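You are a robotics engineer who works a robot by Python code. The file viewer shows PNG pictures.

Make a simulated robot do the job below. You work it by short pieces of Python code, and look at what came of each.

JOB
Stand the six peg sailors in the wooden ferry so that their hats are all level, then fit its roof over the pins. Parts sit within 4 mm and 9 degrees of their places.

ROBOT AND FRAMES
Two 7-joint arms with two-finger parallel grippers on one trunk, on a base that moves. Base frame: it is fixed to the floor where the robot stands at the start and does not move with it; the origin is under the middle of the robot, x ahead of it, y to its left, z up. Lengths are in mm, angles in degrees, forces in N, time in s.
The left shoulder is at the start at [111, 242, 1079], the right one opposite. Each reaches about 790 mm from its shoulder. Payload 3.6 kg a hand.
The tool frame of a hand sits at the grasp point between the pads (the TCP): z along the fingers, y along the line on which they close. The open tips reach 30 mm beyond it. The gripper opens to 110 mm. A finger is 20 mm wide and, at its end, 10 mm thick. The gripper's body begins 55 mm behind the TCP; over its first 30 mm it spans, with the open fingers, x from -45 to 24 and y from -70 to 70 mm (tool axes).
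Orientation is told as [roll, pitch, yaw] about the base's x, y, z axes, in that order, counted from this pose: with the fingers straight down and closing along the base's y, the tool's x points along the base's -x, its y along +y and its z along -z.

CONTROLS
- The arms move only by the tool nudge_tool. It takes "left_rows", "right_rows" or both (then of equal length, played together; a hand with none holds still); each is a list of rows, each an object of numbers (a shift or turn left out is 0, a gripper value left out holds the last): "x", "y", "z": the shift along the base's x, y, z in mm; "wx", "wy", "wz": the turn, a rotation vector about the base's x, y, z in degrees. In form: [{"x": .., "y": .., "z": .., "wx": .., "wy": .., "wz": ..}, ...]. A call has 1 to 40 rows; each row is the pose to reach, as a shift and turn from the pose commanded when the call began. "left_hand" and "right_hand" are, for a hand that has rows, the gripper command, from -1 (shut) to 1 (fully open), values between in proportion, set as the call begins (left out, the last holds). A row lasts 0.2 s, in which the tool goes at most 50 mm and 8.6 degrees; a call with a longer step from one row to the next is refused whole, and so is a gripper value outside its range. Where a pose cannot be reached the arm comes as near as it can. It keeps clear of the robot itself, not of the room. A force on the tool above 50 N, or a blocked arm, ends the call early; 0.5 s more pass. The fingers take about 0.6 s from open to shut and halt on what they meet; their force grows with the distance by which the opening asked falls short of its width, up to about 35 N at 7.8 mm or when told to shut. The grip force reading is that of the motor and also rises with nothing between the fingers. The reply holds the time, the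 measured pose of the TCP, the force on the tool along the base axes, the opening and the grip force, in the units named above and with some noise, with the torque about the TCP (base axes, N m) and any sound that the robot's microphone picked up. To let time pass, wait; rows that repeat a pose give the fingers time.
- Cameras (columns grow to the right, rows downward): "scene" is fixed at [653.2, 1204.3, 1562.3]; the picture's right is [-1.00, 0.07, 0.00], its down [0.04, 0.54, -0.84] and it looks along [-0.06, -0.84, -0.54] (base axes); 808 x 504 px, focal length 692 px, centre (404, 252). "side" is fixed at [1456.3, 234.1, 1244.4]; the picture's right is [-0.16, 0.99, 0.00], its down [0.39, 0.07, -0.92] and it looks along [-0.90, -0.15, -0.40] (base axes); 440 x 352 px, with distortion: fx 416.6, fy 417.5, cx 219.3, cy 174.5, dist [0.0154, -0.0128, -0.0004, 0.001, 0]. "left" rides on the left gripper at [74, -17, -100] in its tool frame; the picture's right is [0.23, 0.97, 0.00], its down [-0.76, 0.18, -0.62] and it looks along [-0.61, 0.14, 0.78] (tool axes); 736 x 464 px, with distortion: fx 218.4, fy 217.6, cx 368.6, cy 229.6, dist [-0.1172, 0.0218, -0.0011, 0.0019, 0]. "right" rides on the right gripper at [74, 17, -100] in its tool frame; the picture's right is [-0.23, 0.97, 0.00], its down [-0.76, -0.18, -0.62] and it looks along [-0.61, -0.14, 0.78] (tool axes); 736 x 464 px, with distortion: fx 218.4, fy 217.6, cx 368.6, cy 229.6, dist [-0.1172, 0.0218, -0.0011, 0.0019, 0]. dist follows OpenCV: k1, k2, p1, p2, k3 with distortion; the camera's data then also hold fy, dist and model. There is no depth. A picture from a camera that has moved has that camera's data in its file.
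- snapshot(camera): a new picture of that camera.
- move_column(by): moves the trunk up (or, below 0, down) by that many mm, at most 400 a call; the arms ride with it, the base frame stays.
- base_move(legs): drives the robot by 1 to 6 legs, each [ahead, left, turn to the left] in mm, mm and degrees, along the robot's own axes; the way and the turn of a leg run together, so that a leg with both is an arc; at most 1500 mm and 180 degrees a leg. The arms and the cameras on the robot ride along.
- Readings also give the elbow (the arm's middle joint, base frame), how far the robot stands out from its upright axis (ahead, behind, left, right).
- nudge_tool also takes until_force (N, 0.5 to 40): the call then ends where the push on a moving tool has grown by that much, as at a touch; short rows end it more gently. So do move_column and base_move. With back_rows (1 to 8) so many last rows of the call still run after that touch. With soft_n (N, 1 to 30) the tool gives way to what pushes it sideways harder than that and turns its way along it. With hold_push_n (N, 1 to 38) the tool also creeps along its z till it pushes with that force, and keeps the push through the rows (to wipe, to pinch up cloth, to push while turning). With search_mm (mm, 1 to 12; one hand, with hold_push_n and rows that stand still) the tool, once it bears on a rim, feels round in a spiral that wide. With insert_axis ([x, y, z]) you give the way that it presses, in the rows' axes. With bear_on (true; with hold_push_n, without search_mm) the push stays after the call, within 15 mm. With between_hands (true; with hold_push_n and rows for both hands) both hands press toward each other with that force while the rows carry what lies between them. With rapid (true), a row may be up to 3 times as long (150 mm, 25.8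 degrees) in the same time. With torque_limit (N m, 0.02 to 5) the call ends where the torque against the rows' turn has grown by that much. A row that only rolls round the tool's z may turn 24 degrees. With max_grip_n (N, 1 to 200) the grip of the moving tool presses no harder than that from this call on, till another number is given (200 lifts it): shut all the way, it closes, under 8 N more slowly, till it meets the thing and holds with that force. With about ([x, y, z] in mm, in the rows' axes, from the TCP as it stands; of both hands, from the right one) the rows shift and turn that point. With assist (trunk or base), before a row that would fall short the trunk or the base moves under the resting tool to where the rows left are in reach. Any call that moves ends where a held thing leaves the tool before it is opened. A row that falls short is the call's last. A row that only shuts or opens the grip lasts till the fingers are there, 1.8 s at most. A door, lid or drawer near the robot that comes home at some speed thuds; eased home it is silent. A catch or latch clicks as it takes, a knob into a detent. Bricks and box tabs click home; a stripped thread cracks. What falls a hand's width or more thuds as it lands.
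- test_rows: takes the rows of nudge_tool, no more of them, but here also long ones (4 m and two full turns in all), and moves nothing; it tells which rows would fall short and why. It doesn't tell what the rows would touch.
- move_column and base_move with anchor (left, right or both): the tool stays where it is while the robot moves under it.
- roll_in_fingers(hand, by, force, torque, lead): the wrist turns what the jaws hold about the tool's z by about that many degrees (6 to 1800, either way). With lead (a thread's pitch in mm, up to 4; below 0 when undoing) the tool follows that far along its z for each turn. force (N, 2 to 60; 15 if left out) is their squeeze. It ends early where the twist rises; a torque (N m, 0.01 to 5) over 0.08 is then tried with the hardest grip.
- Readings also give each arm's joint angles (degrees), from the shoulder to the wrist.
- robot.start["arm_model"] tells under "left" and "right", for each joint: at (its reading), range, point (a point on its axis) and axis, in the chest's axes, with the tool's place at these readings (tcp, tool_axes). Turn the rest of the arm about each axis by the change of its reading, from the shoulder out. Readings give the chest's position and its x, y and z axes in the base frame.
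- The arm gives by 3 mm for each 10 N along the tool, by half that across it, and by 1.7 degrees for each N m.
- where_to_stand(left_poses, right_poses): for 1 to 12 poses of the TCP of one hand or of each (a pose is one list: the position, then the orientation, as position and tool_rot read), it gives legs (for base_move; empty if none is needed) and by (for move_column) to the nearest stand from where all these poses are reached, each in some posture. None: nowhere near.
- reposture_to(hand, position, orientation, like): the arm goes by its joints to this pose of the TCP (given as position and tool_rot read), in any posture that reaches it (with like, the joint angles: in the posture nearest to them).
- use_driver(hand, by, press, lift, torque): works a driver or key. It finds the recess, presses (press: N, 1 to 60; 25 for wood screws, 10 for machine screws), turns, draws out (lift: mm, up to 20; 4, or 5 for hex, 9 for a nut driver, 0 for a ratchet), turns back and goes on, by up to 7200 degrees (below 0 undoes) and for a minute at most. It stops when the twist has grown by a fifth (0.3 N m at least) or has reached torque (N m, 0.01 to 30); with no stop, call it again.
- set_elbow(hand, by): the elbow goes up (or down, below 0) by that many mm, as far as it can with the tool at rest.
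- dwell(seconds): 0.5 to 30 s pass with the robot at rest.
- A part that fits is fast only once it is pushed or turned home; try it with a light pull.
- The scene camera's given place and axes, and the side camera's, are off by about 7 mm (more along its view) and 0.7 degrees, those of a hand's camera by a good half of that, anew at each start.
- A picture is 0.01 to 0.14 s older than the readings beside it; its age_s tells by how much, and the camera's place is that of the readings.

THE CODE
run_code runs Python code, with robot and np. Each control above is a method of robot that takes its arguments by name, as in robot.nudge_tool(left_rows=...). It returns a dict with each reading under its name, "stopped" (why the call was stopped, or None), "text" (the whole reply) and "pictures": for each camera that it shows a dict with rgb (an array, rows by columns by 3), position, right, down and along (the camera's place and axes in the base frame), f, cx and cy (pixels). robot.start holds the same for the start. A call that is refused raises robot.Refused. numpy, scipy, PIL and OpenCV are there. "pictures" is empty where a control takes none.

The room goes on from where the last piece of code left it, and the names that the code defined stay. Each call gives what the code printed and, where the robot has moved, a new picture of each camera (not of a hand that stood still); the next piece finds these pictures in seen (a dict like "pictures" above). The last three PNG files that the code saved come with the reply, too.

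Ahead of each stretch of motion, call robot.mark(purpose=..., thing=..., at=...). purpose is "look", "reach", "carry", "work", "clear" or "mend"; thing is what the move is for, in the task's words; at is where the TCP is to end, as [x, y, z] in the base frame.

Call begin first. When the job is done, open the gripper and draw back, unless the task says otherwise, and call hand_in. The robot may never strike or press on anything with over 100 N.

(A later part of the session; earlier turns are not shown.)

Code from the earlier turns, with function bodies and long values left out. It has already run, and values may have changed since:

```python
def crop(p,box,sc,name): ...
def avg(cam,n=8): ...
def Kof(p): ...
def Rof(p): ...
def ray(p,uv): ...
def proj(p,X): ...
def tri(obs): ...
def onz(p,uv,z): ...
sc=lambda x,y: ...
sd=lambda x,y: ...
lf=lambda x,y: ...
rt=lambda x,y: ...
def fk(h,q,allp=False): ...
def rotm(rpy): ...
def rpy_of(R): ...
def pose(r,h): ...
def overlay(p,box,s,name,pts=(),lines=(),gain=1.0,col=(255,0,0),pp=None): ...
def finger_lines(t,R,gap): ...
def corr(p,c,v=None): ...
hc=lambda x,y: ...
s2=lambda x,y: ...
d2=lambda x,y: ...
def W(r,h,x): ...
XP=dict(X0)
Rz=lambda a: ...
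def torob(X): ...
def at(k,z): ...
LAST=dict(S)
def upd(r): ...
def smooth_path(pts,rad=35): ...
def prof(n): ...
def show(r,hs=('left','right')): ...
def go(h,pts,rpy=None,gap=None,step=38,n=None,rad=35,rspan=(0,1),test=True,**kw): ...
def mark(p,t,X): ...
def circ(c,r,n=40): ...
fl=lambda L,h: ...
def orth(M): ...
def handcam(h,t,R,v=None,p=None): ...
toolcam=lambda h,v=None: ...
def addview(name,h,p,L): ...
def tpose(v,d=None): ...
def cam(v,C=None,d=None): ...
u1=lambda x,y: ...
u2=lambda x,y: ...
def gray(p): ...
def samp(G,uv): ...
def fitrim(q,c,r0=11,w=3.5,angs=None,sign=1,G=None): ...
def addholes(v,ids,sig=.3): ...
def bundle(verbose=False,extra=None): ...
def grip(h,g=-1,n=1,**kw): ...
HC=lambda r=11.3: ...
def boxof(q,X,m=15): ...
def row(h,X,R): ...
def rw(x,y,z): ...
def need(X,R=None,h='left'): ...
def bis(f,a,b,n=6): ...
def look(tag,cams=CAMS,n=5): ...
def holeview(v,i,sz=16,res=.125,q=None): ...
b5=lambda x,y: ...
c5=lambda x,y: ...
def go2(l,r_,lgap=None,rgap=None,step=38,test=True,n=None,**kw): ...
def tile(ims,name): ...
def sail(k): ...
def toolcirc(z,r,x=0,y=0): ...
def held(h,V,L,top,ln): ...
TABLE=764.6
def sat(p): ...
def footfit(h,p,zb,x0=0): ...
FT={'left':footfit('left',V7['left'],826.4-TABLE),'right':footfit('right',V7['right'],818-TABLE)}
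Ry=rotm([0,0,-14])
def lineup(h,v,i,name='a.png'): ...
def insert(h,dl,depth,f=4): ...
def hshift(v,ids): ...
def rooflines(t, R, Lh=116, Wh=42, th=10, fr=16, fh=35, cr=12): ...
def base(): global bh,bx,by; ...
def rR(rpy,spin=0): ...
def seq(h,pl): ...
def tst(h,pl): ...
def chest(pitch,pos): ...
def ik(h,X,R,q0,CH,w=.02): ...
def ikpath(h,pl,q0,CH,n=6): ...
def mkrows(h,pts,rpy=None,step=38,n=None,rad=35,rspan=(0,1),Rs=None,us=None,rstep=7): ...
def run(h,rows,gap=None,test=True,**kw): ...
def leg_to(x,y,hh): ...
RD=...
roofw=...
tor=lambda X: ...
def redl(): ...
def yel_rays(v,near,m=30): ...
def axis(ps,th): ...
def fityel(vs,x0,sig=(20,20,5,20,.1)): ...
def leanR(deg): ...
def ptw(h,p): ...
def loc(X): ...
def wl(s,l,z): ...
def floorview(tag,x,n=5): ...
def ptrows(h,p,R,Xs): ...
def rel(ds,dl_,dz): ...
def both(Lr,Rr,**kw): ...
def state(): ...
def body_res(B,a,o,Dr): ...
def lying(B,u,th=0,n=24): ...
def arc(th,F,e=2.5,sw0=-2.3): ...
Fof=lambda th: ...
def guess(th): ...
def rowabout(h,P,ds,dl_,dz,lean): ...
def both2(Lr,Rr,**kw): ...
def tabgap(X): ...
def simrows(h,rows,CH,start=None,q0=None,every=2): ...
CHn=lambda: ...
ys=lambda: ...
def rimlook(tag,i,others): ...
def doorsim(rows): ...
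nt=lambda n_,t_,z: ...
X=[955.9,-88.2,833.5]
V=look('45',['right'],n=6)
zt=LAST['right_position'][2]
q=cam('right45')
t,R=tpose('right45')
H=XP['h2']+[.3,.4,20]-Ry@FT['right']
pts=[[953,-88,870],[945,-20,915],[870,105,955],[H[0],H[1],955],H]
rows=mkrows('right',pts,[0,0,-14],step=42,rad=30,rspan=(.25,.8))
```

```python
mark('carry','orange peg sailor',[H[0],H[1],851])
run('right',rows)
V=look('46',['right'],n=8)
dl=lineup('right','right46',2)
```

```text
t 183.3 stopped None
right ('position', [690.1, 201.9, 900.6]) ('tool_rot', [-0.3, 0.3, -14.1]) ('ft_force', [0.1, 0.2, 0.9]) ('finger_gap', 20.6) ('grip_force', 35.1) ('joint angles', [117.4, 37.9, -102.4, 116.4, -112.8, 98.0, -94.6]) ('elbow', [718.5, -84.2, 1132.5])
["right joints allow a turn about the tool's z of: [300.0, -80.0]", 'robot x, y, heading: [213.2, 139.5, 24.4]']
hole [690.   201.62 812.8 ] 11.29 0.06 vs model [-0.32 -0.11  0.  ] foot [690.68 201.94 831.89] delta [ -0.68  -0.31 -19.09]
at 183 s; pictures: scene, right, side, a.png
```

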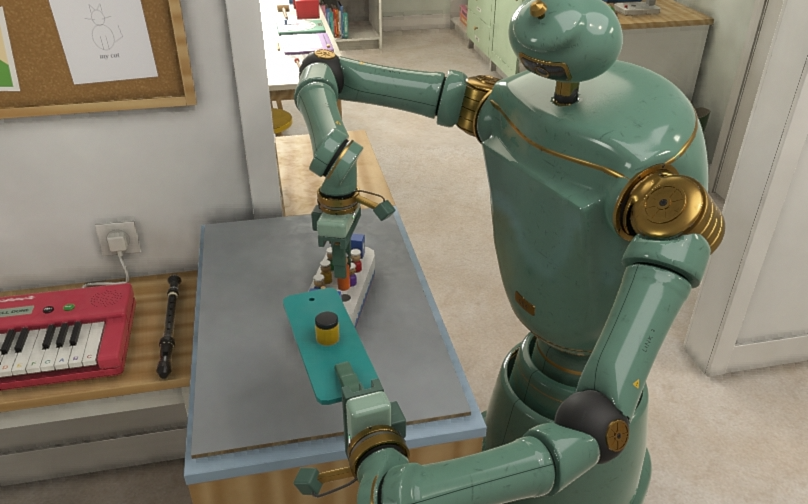

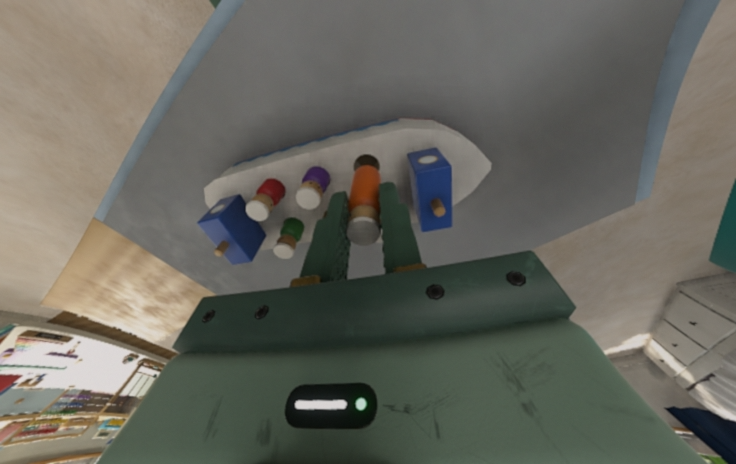

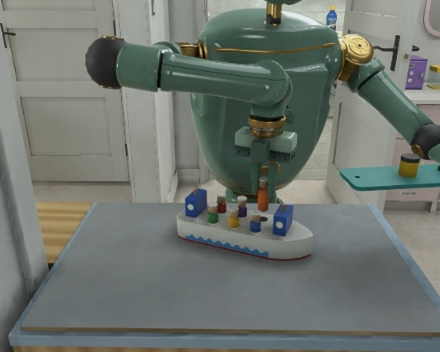

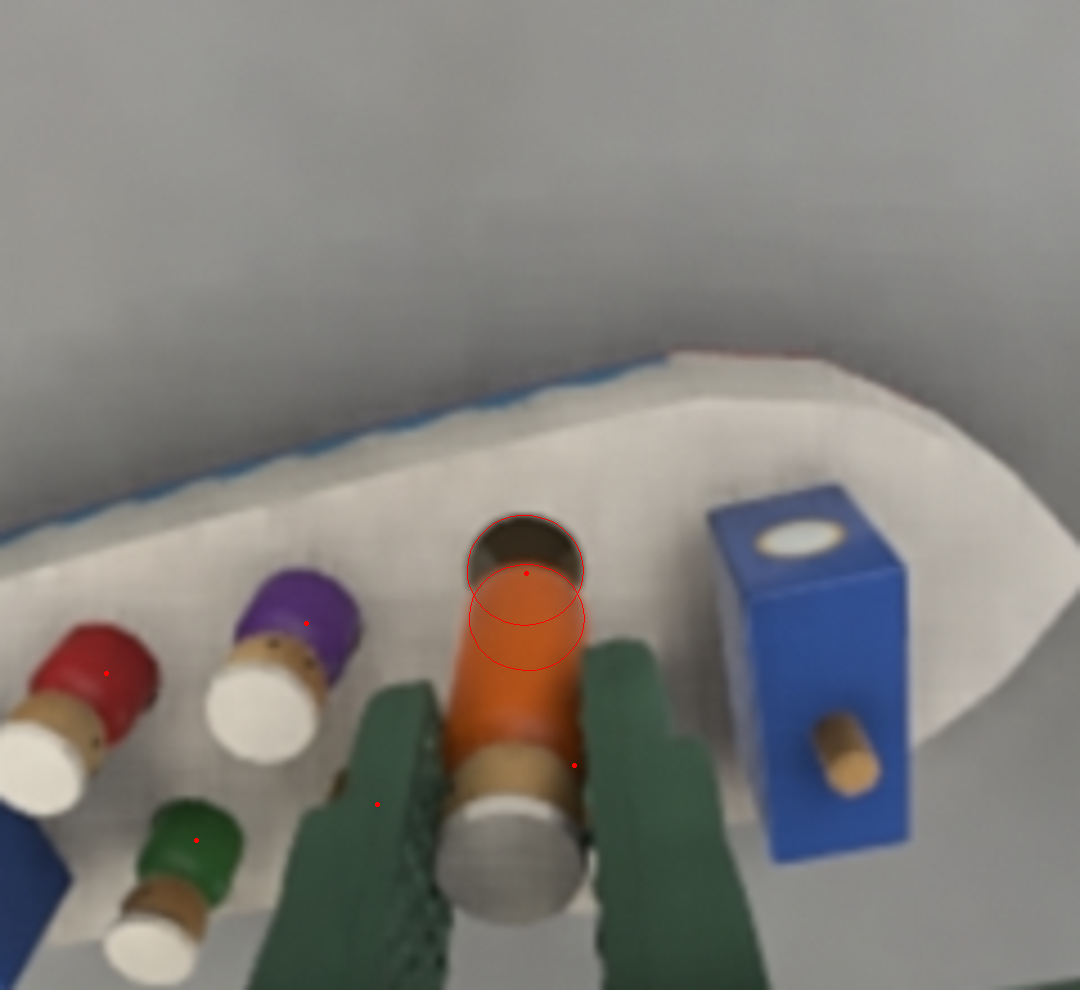

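```python
insert('right',dl+[-.5,0.1,0],30,f=8)
V=look('47',['right'],n=6)
q=cam('right47')
overlay(q,(200,40,540,340),3,'a.png',gain=1.3)
```

```text
t 185.3 stopped stopped in row 7 (right hand): the force on the tool changed by as much as was asked; the commanded pose now lies on the row's line, as far along as the tool got
right ('position', [688.7, 202.9, 877.3]) ('tool_rot', [-0.3, 0.3, -14.1]) ('ft_force', [1.1, -0.3, -0.3]) ('finger_gap', 20.5) ('grip_force', 35.4) ('joint angles', [114.7, 37.5, -103.6, 116.7, -115.0, 95.7, -92.8]) ('elbow', [720.3, -83.2, 1117.6])
["right joints allow a turn about the tool's z of: [290.0, -80.0]", 'robot x, y, heading: [213.2, 139.5, 24.4]', "stopped in row 7 (right hand): the force on the tool changed by as much as was asked; the commanded pose now lies on the row's line, as far along as the tool got"]
went in 4.210536318950403 of 30 [0.02, -0.02, -0.01]
at 185 s; pictures: scene, right, side, a.png
```

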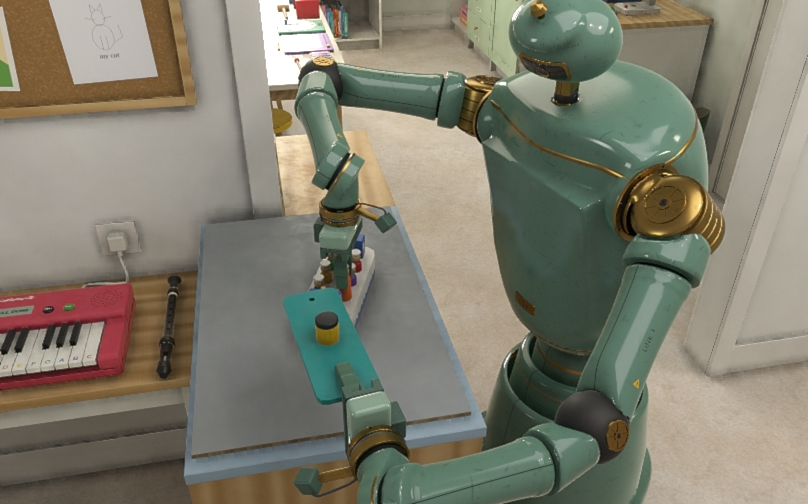

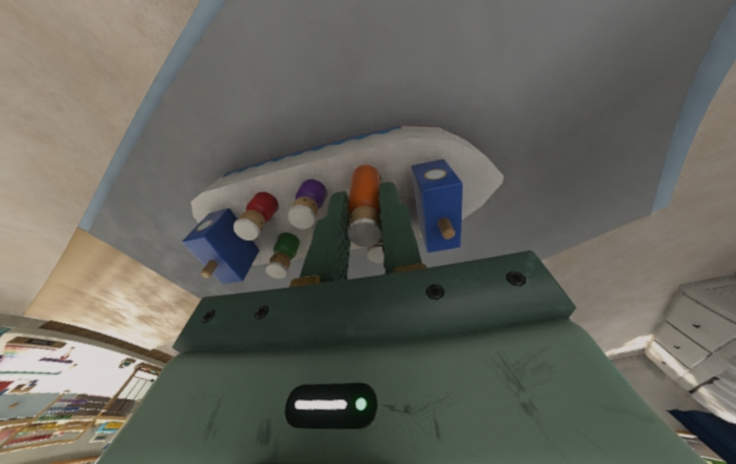

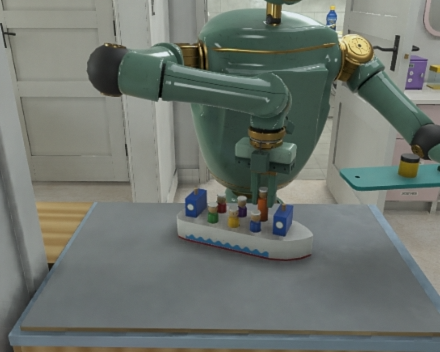

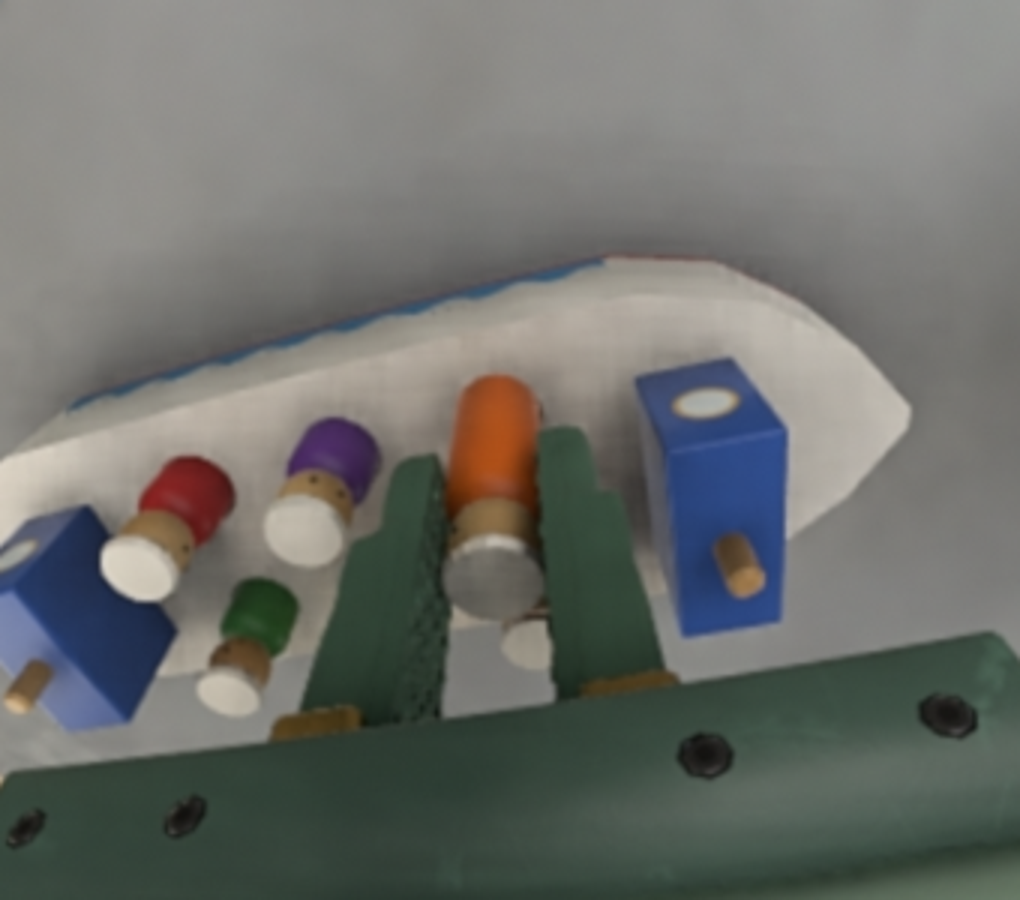

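```python
rimlook('48',2,())
q=cam('right48'); t,R=tpose('right48')
q5=cam('right46')
tile([overlay(q5,(325,145,410,255),7,None,gain=1.5),overlay(q,(325,145,410,255),7,None,gain=1.5)],'b.png')
```

```text
[690.32 201.73 812.8 ] [689.28 202.94 808.59] [ 1.03 -1.21  4.21]
at 185 s; pictures: a.png, b.png
```

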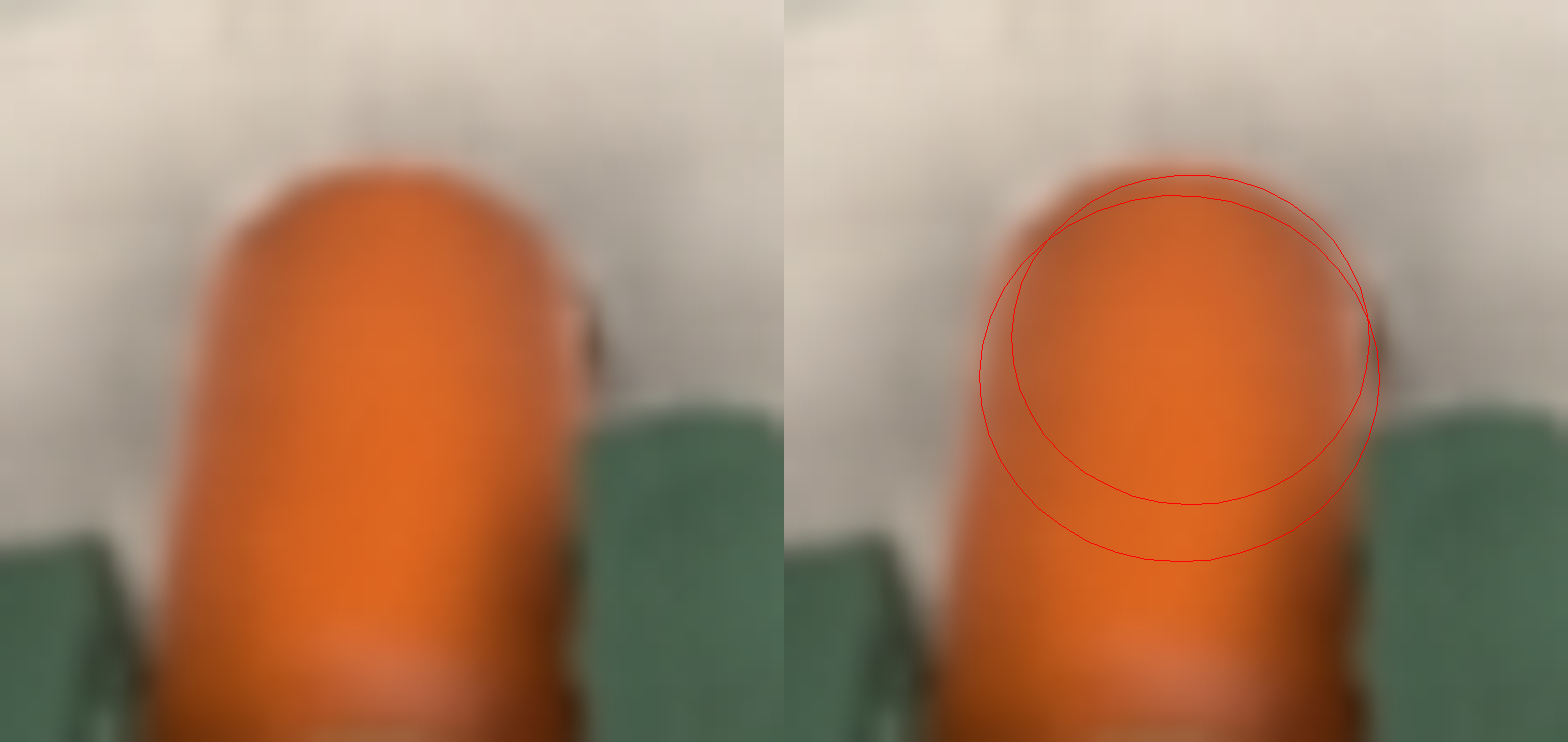

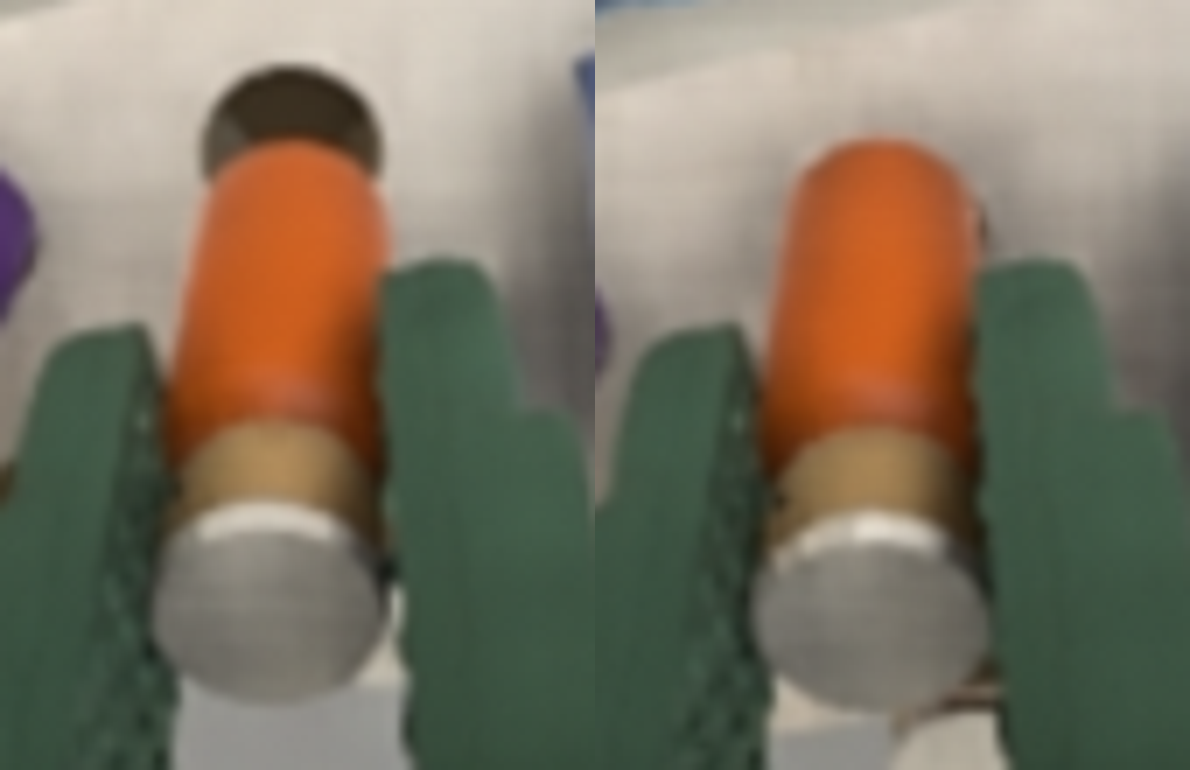

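```python
for v in ('right46','right48'):
    q=cam(v); t,R=tpose(v)
    ims=[]
    print(v,t)
    for k in (0,1,3):
        c,rr,e=fitrim(q,np.r_[XP['h%d'%k][:2],852.5],r0=10.3,w=2.5,angs=np.arange(0,360,10),sign=-1); print(k,c-np.r_[XP['h%d'%k][:2],852.5],rr,e)
ims=[]
for v in ('right46','right48'):
    q=cam(v)
    ims.append(overlay(q,(180,130,480,300),5,None,lines=[circ(XP['pinS'],3.7),circ(XP['pinB'],3.7)]+[circ(np.r_[XP['h%d'%k][:2],852.5],10.3) for k in (0,1,3)],gain=1.4))
from PIL import Image
im=Image.new('RGB',(1500,1700)); im.paste(ims[0],(0,0)); im.paste(ims[1],(0,850)); im.save('a.png')
```

```text
right46 [690.1 201.9 900.6]
0 [-0.67  0.52  0.  ] 9.606796014067484 0.21549841525644453
1 [-1.    0.73  0.  ] 9.365355896804097 0.19893093621594637
3 [0.34 0.97 0.  ] 9.148076285266963 0.1671771332480141
right48 [688.7 202.9 877.3]
0 [-0.49  2.6   0.  ] 10.12181479560591 0.32675635085034926
1 [-1.5   2.04  0.  ] 9.73636932950631 0.3326271259103475
3 [0.23 2.   0.  ] 8.941018309622113 0.09990552592338275
at 185 s; pictures: a.png
```

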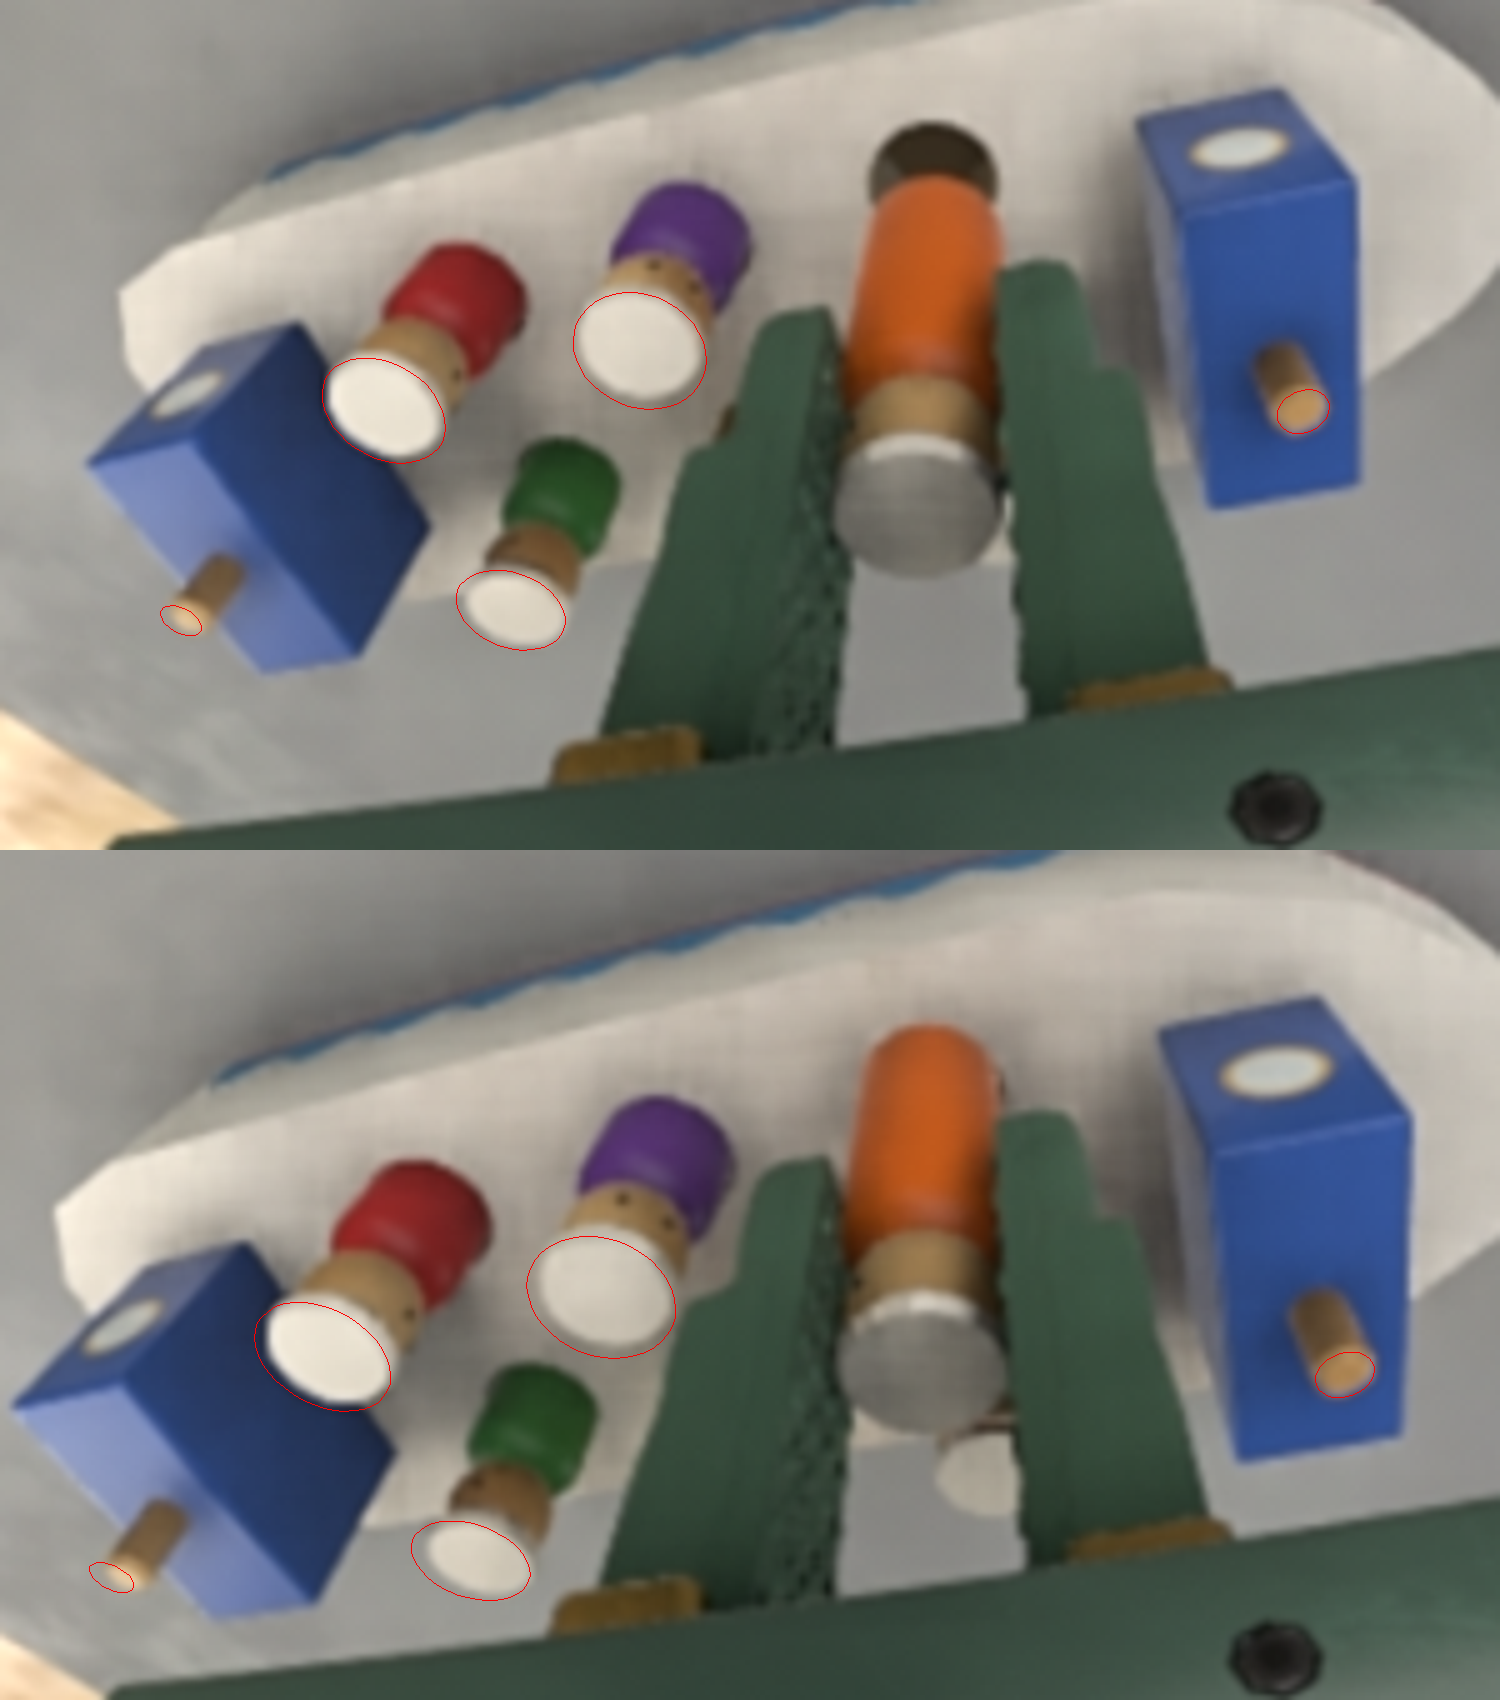

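```python
z0=LAST['right_position'][2]
rows=[dict(x=.8,y=.7,z=0)]+[dict(x=.8,y=.7,z=-float(z)) for z in (3,8,13,18,23,27,29.5)]
r=upd(robot.nudge_tool(right_rows=rows,until_force=8)); show(r,['right']); print(LAST['right_moment'])
V=look('49',['right'],n=6)
overlay(cam('right49'),(180,130,480,300),5,'a.png',gain=1.4)
```

```text
t 187.2 stopped None
right ('position', [689.7, 203.8, 848.8]) ('tool_rot', [-0.4, 0.2, -14.1]) ('ft_force', [0.7, -1.0, 0.7]) ('finger_gap', 20.5) ('grip_force', 34.9) ('joint angles', [111.4, 36.9, -105.2, 115.9, -117.7, 93.0, -91.2]) ('elbow', [721.2, -78.2, 1100.3])
["right joints allow a turn about the tool's z of: [290.0, -80.0]", 'robot x, y, heading: [213.2, 139.5, 24.4]']
[-0.09, -0.07, -0.01]
at 187 s; pictures: scene, right, side, a.png
```

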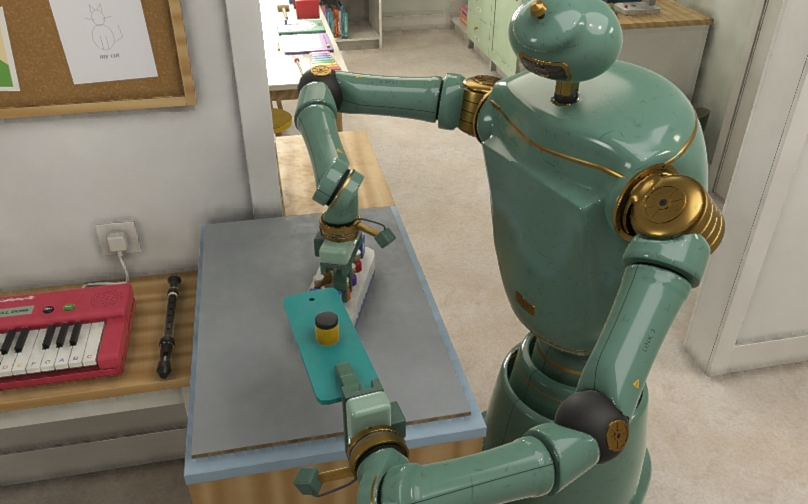

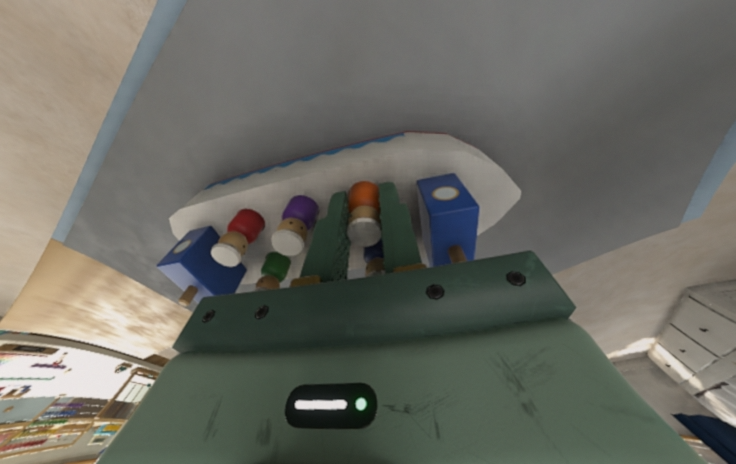

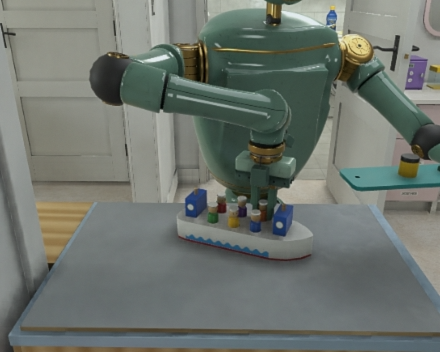

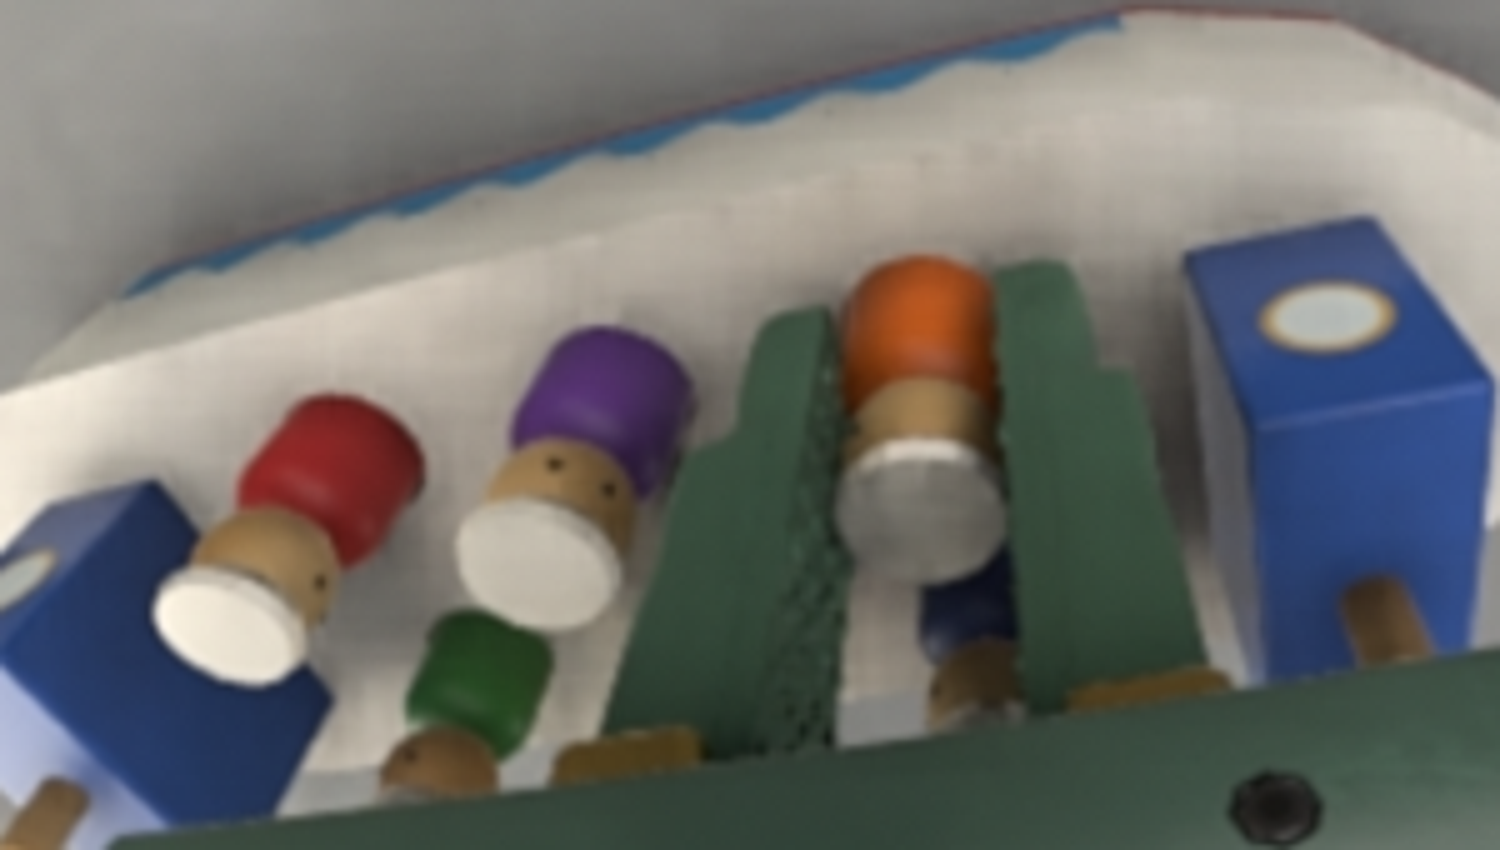

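```python
c,Rr=roofw('left'); print(c,rpy_of(Rr) if 0 else Rr.round(3))
t,R=pose(LAST,'right')
for X,yw in (([c[0],c[1]],16.3),([730,400],12),([750,340],8)):
    rows=mkrows('right',[[t[0],t[1],950],[(t[0]+X[0])/2,(t[1]+X[1])/2,1020],[X[0],X[1],1020],[X[0],X[1],974]],[0,0,yw],step=42,rspan=(.25,.8))
    print(X,yw,robot.test_rows(right_rows=rows)['text'])
    try: print(simrows('right',rows,CHn()))
    except Exception as e: print(e)
```

```text
[705.2  462.16 941.97] [[ 0.96 -0.28 -0.01]
 [ 0.28  0.96  0.  ]
 [ 0.01 -0.    1.  ]]
[np.float64(705.1961396235444), np.float64(462.15999748558215)] 16.3 every row is in reach
0 [690. 204. 857.] [ 112.   37. -105.  116. -117.   94.  -92.] err 0.0 elbow [ 721.  -77. 1106.] gap 280
2 [690. 204. 924.] [ 120.   37. -101.  115. -111.  101.  -96.] err 0.0 elbow [ 715.  -82. 1143.] gap 333
4 [693. 261. 981.] [ 125.   27.  -99.  103. -105.  106. -109.] err 0.0 elbow [ 709.  -28. 1177.] gap 337
6 [ 698.  336. 1016.] [ 128.   12.  -98.   84. -102.  109. -127.] err 0.0 elbow [ 690.   47. 1198.] gap 337
8 [ 703.  420. 1020.] [ 127.   -5. -101.   57. -101.  112. -148.] err 0.0 elbow [ 650.  136. 1190.] gap 337
10 [705. 462. 982.] [ 121.  -16. -104.   39. -102.  111. -154.] err 0.0 elbow [ 620.  186. 1155.] gap 336
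11 [705. 462. 974.] [ 120.  -16. -104.   40. -102.  110. -153.] err 0.0 elbow [ 623.  185. 1151.] gap 336
min gap 280.15700540457715
[ 120.32  -16.13 -103.63   40.18 -102.18  109.81 -152.99]
[730, 400] 12 every row is in reach
0 [690. 204. 857.] [ 112.   37. -105.  116. -117.   94.  -92.] err 0.0 elbow [ 721.  -77. 1106.] gap 280
2 [690. 204. 922.] [ 120.   37. -101.  116. -111.  100.  -96.] err 0.0 elbow [ 715.  -82. 1142.] gap 332
4 [699. 251. 983.] [ 126.   29.  -99.  104. -105.  106. -111.] err 0.0 elbow [ 709.  -38. 1178.] gap 337
6 [ 714.  321. 1019.] [ 128.   15.  -99.   84. -102.  109. -130.] err 0.0 elbow [ 693.   33. 1199.] gap 337
8 [ 729.  396. 1006.] [ 125.   -0. -102.   61. -102.  110. -144.] err 0.0 elbow [ 668.  113. 1183.] gap 337
10 [730. 400. 974.] [ 122.   -0. -102.   61. -103.  106. -142.] err 0.0 elbow [ 672.  116. 1165.] gap 336
min gap 279.88417835702785
[ 121.73   -0.46 -102.12   61.44 -103.05  106.39 -141.88]
[750, 340] 8 every row is in reach
0 [690. 204. 857.] [ 112.   37. -105.  116. -117.   94.  -92.] err 0.0 elbow [ 721.  -77. 1106.] gap 280
2 [690. 204. 921.] [ 119.   37. -101.  116. -111.  100.  -96.] err 0.0 elbow [ 715.  -82. 1141.] gap 332
4 [706. 240. 987.] [ 127.   31.  -99.  104. -105.  106. -114.] err 0.0 elbow [ 708.  -49. 1180.] gap 337
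6 [ 734.  304. 1020.] [ 129.   18. -100.   84. -102.  109. -134.] err 0.0 elbow [ 696.   18. 1199.] gap 337
8 [750. 340. 982.] [ 124.   11. -102.   74. -104.  106. -137.] err 0.0 elbow [ 696.   56. 1174.] gap 337
9 [750. 340. 974.] [ 123.   12. -102.   75. -104.  105. -136.] err 0.0 elbow [ 697.   55. 1170.] gap 336
min gap 279.7585281893746
[ 122.73   11.62 -102.05   74.81 -104.04  105.2  -136.19]
at 187 s; pictures: scene, side
```

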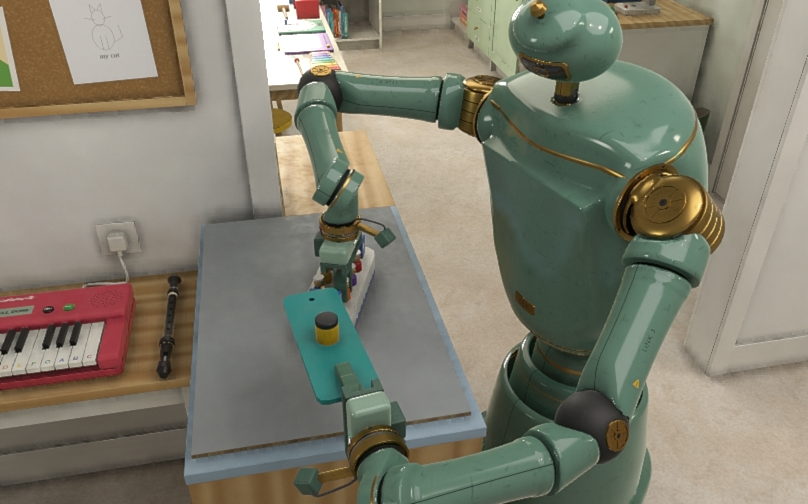

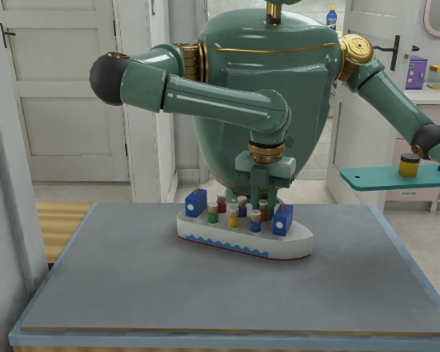

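```python
t,R=pose(LAST,'right')
mark('clear','orange peg sailor',[t[0],t[1],950])
grip('right',35/55-1)
V=look('50',['right'],n=6)
overlay(cam('right50'),(180,130,480,300),4,'b.png',lines=[circ(np.r_[XP['h%d'%k][:2],852.5],9.6) for k in (0,1,2)],gain=1.4)
FH=np.array([706,461.5,1022.])
mark('reach','roof',[706,461.5,975])
rows=mkrows('right',[[t[0],t[1],945],[697,310,1020],FH],[0,0,16.3],step=45,rad=40,rspan=(.25,.95))
run('right',rows)
V=look('51',n=8)
c,Rr=roofw('left')
overlay(cam('right51'),(60,60,620,380),2.6,'a.png',lines=rooflines(c,Rr,**RD),gain=1.3)
print(c,RD)
```

```text
t 187.8 stopped None
right ('position', [688.8, 204.2, 849.5]) ('tool_rot', [0.2, 0.2, -14.0]) ('ft_force', [-0.3, -0.7, -0.6]) ('finger_gap', 35.3) ('grip_force', 0.1) ('joint angles', [111.2, 37.2, -105.1, 116.2, -117.9, 92.5, -91.0]) ('elbow', [719.4, -80.9, 1098.1])
["right joints allow a turn about the tool's z of: [290.0, -80.0]", 'robot x, y, heading: [213.2, 139.5, 24.4]']
t 190.6 stopped None
right ('position', [708.5, 460.7, 1022.1]) ('tool_rot', [-0.2, 0.1, 16.3]) ('ft_force', [0.7, 0.1, 0.2]) ('finger_gap', 35.3) ('grip_force', 0.0) ('joint angles', [125.8, -18.9, -105.9, 33.2, -99.6, 116.7, -160.8]) ('elbow', [605.4, 190.5, 1174.0])
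["right joints allow a turn about the tool's z of: [340.0, -10.0]", 'robot x, y, heading: [213.2, 139.5, 24.4]']
[705.   462.36 941.97] {'Lh': 115, 'Wh': 42, 'th': 8, 'fr': 16, 'fh': 34}
at 191 s; pictures: scene, right, side, b.png, a.png
```

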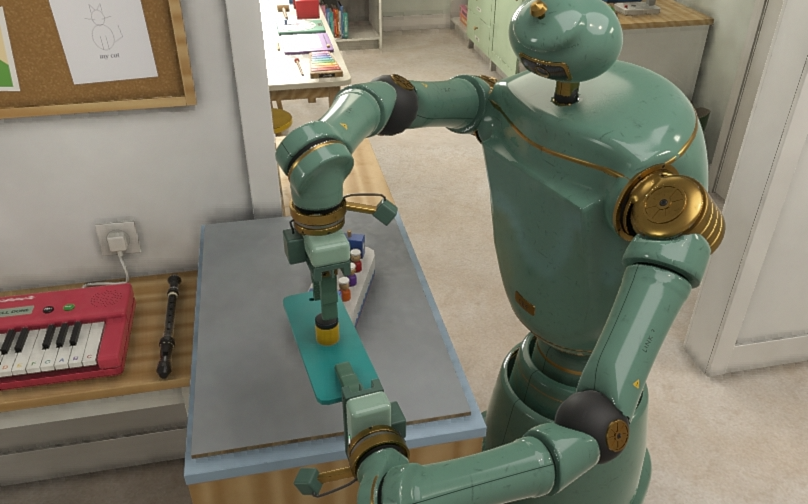

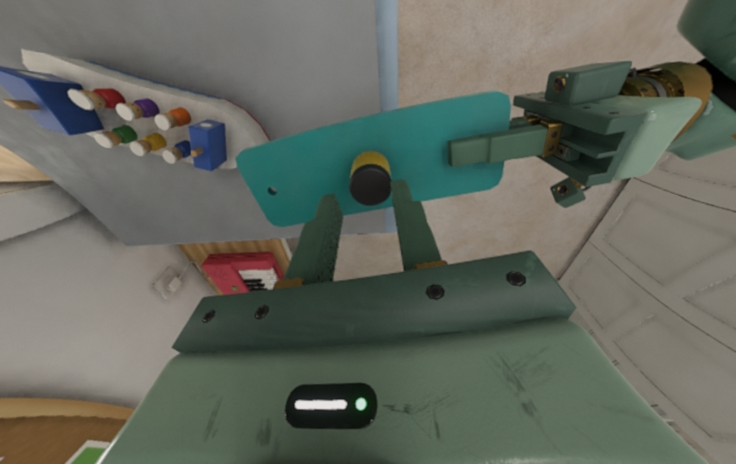

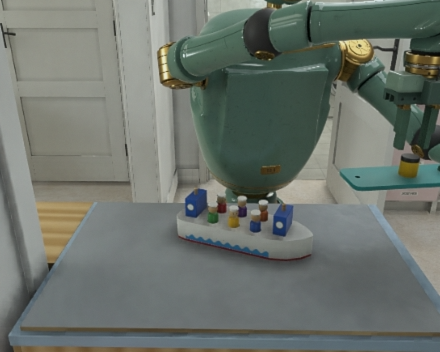

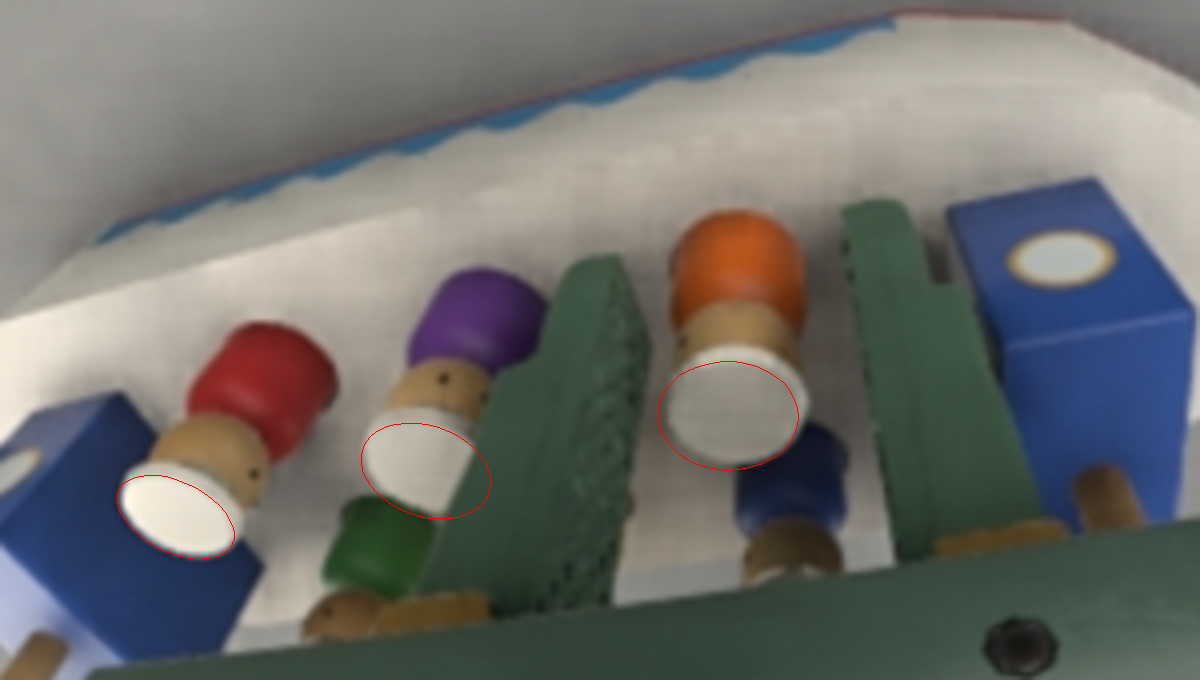

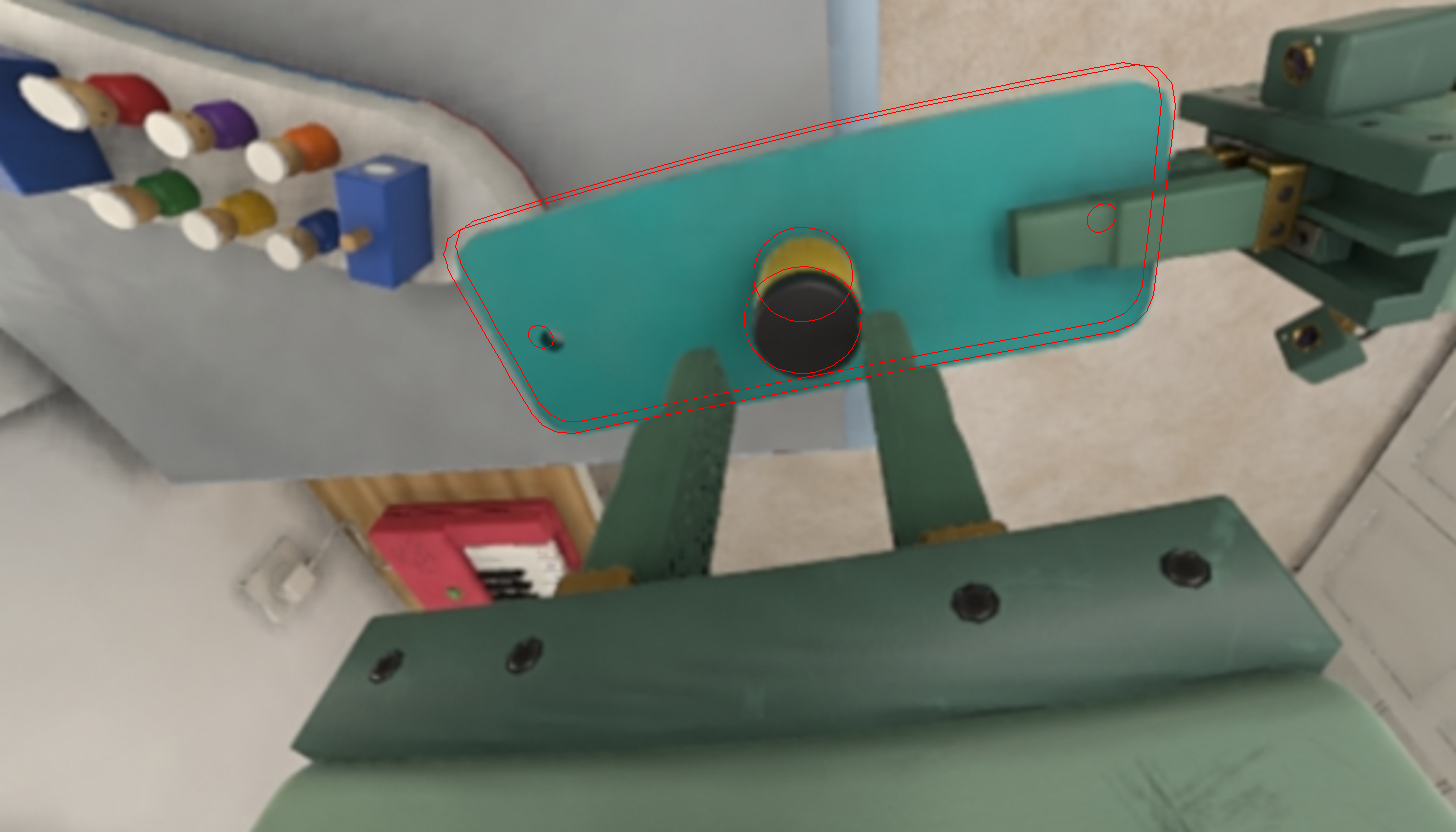

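```python
hats=[circ(np.r_[XP['h%d'%k][:2],852.5],9.6) for k in range(6)]
q=cam('right51')
a=overlay(q,(50,70,240,180),8,None,lines=hats+[circ(XP['pinB'],3.7)],gain=1.3)
b=overlay(V['side'],(180,180,300,245),12,None,lines=hats,pp=cam('side0'),gain=1.2)
im=Image.new('RGB',(1520,880+780)); im.paste(a,(0,0)); im.paste(b,(0,880)); im.save('a.png')
# hat heights: intersect the ray through each hat centre with the hole's axis
for k in range(6):
    c_,rr,e=fitrim(q,np.r_[XP['h%d'%k][:2],852.5],r0=9.8,w=3,sign=-1)
    o=q['position']; d=c_-o; s=((XP['h%d'%k][:2]-o[:2])@d[:2])/(d[:2]@d[:2]); P=o+s*d
    print(k,'hat z',round(P[2],1),'miss',(P[:2]-XP['h%d'%k][:2]).round(1),round(rr,1))
```

```text
0 hat z 850.3 miss [1.3 0.1] 10.2
1 hat z 850.4 miss [0.5 0.1] 9.5
2 hat z 849.8 miss [1.3 0.3] 9.3
3 hat z 849.8 miss [1.2 0.3] 10.8
4 hat z 850.6 miss [0.9 0.3] 10.0
5 hat z 851.2 miss [1.4 0.5] 9.2
at 191 s; pictures: a.png
```

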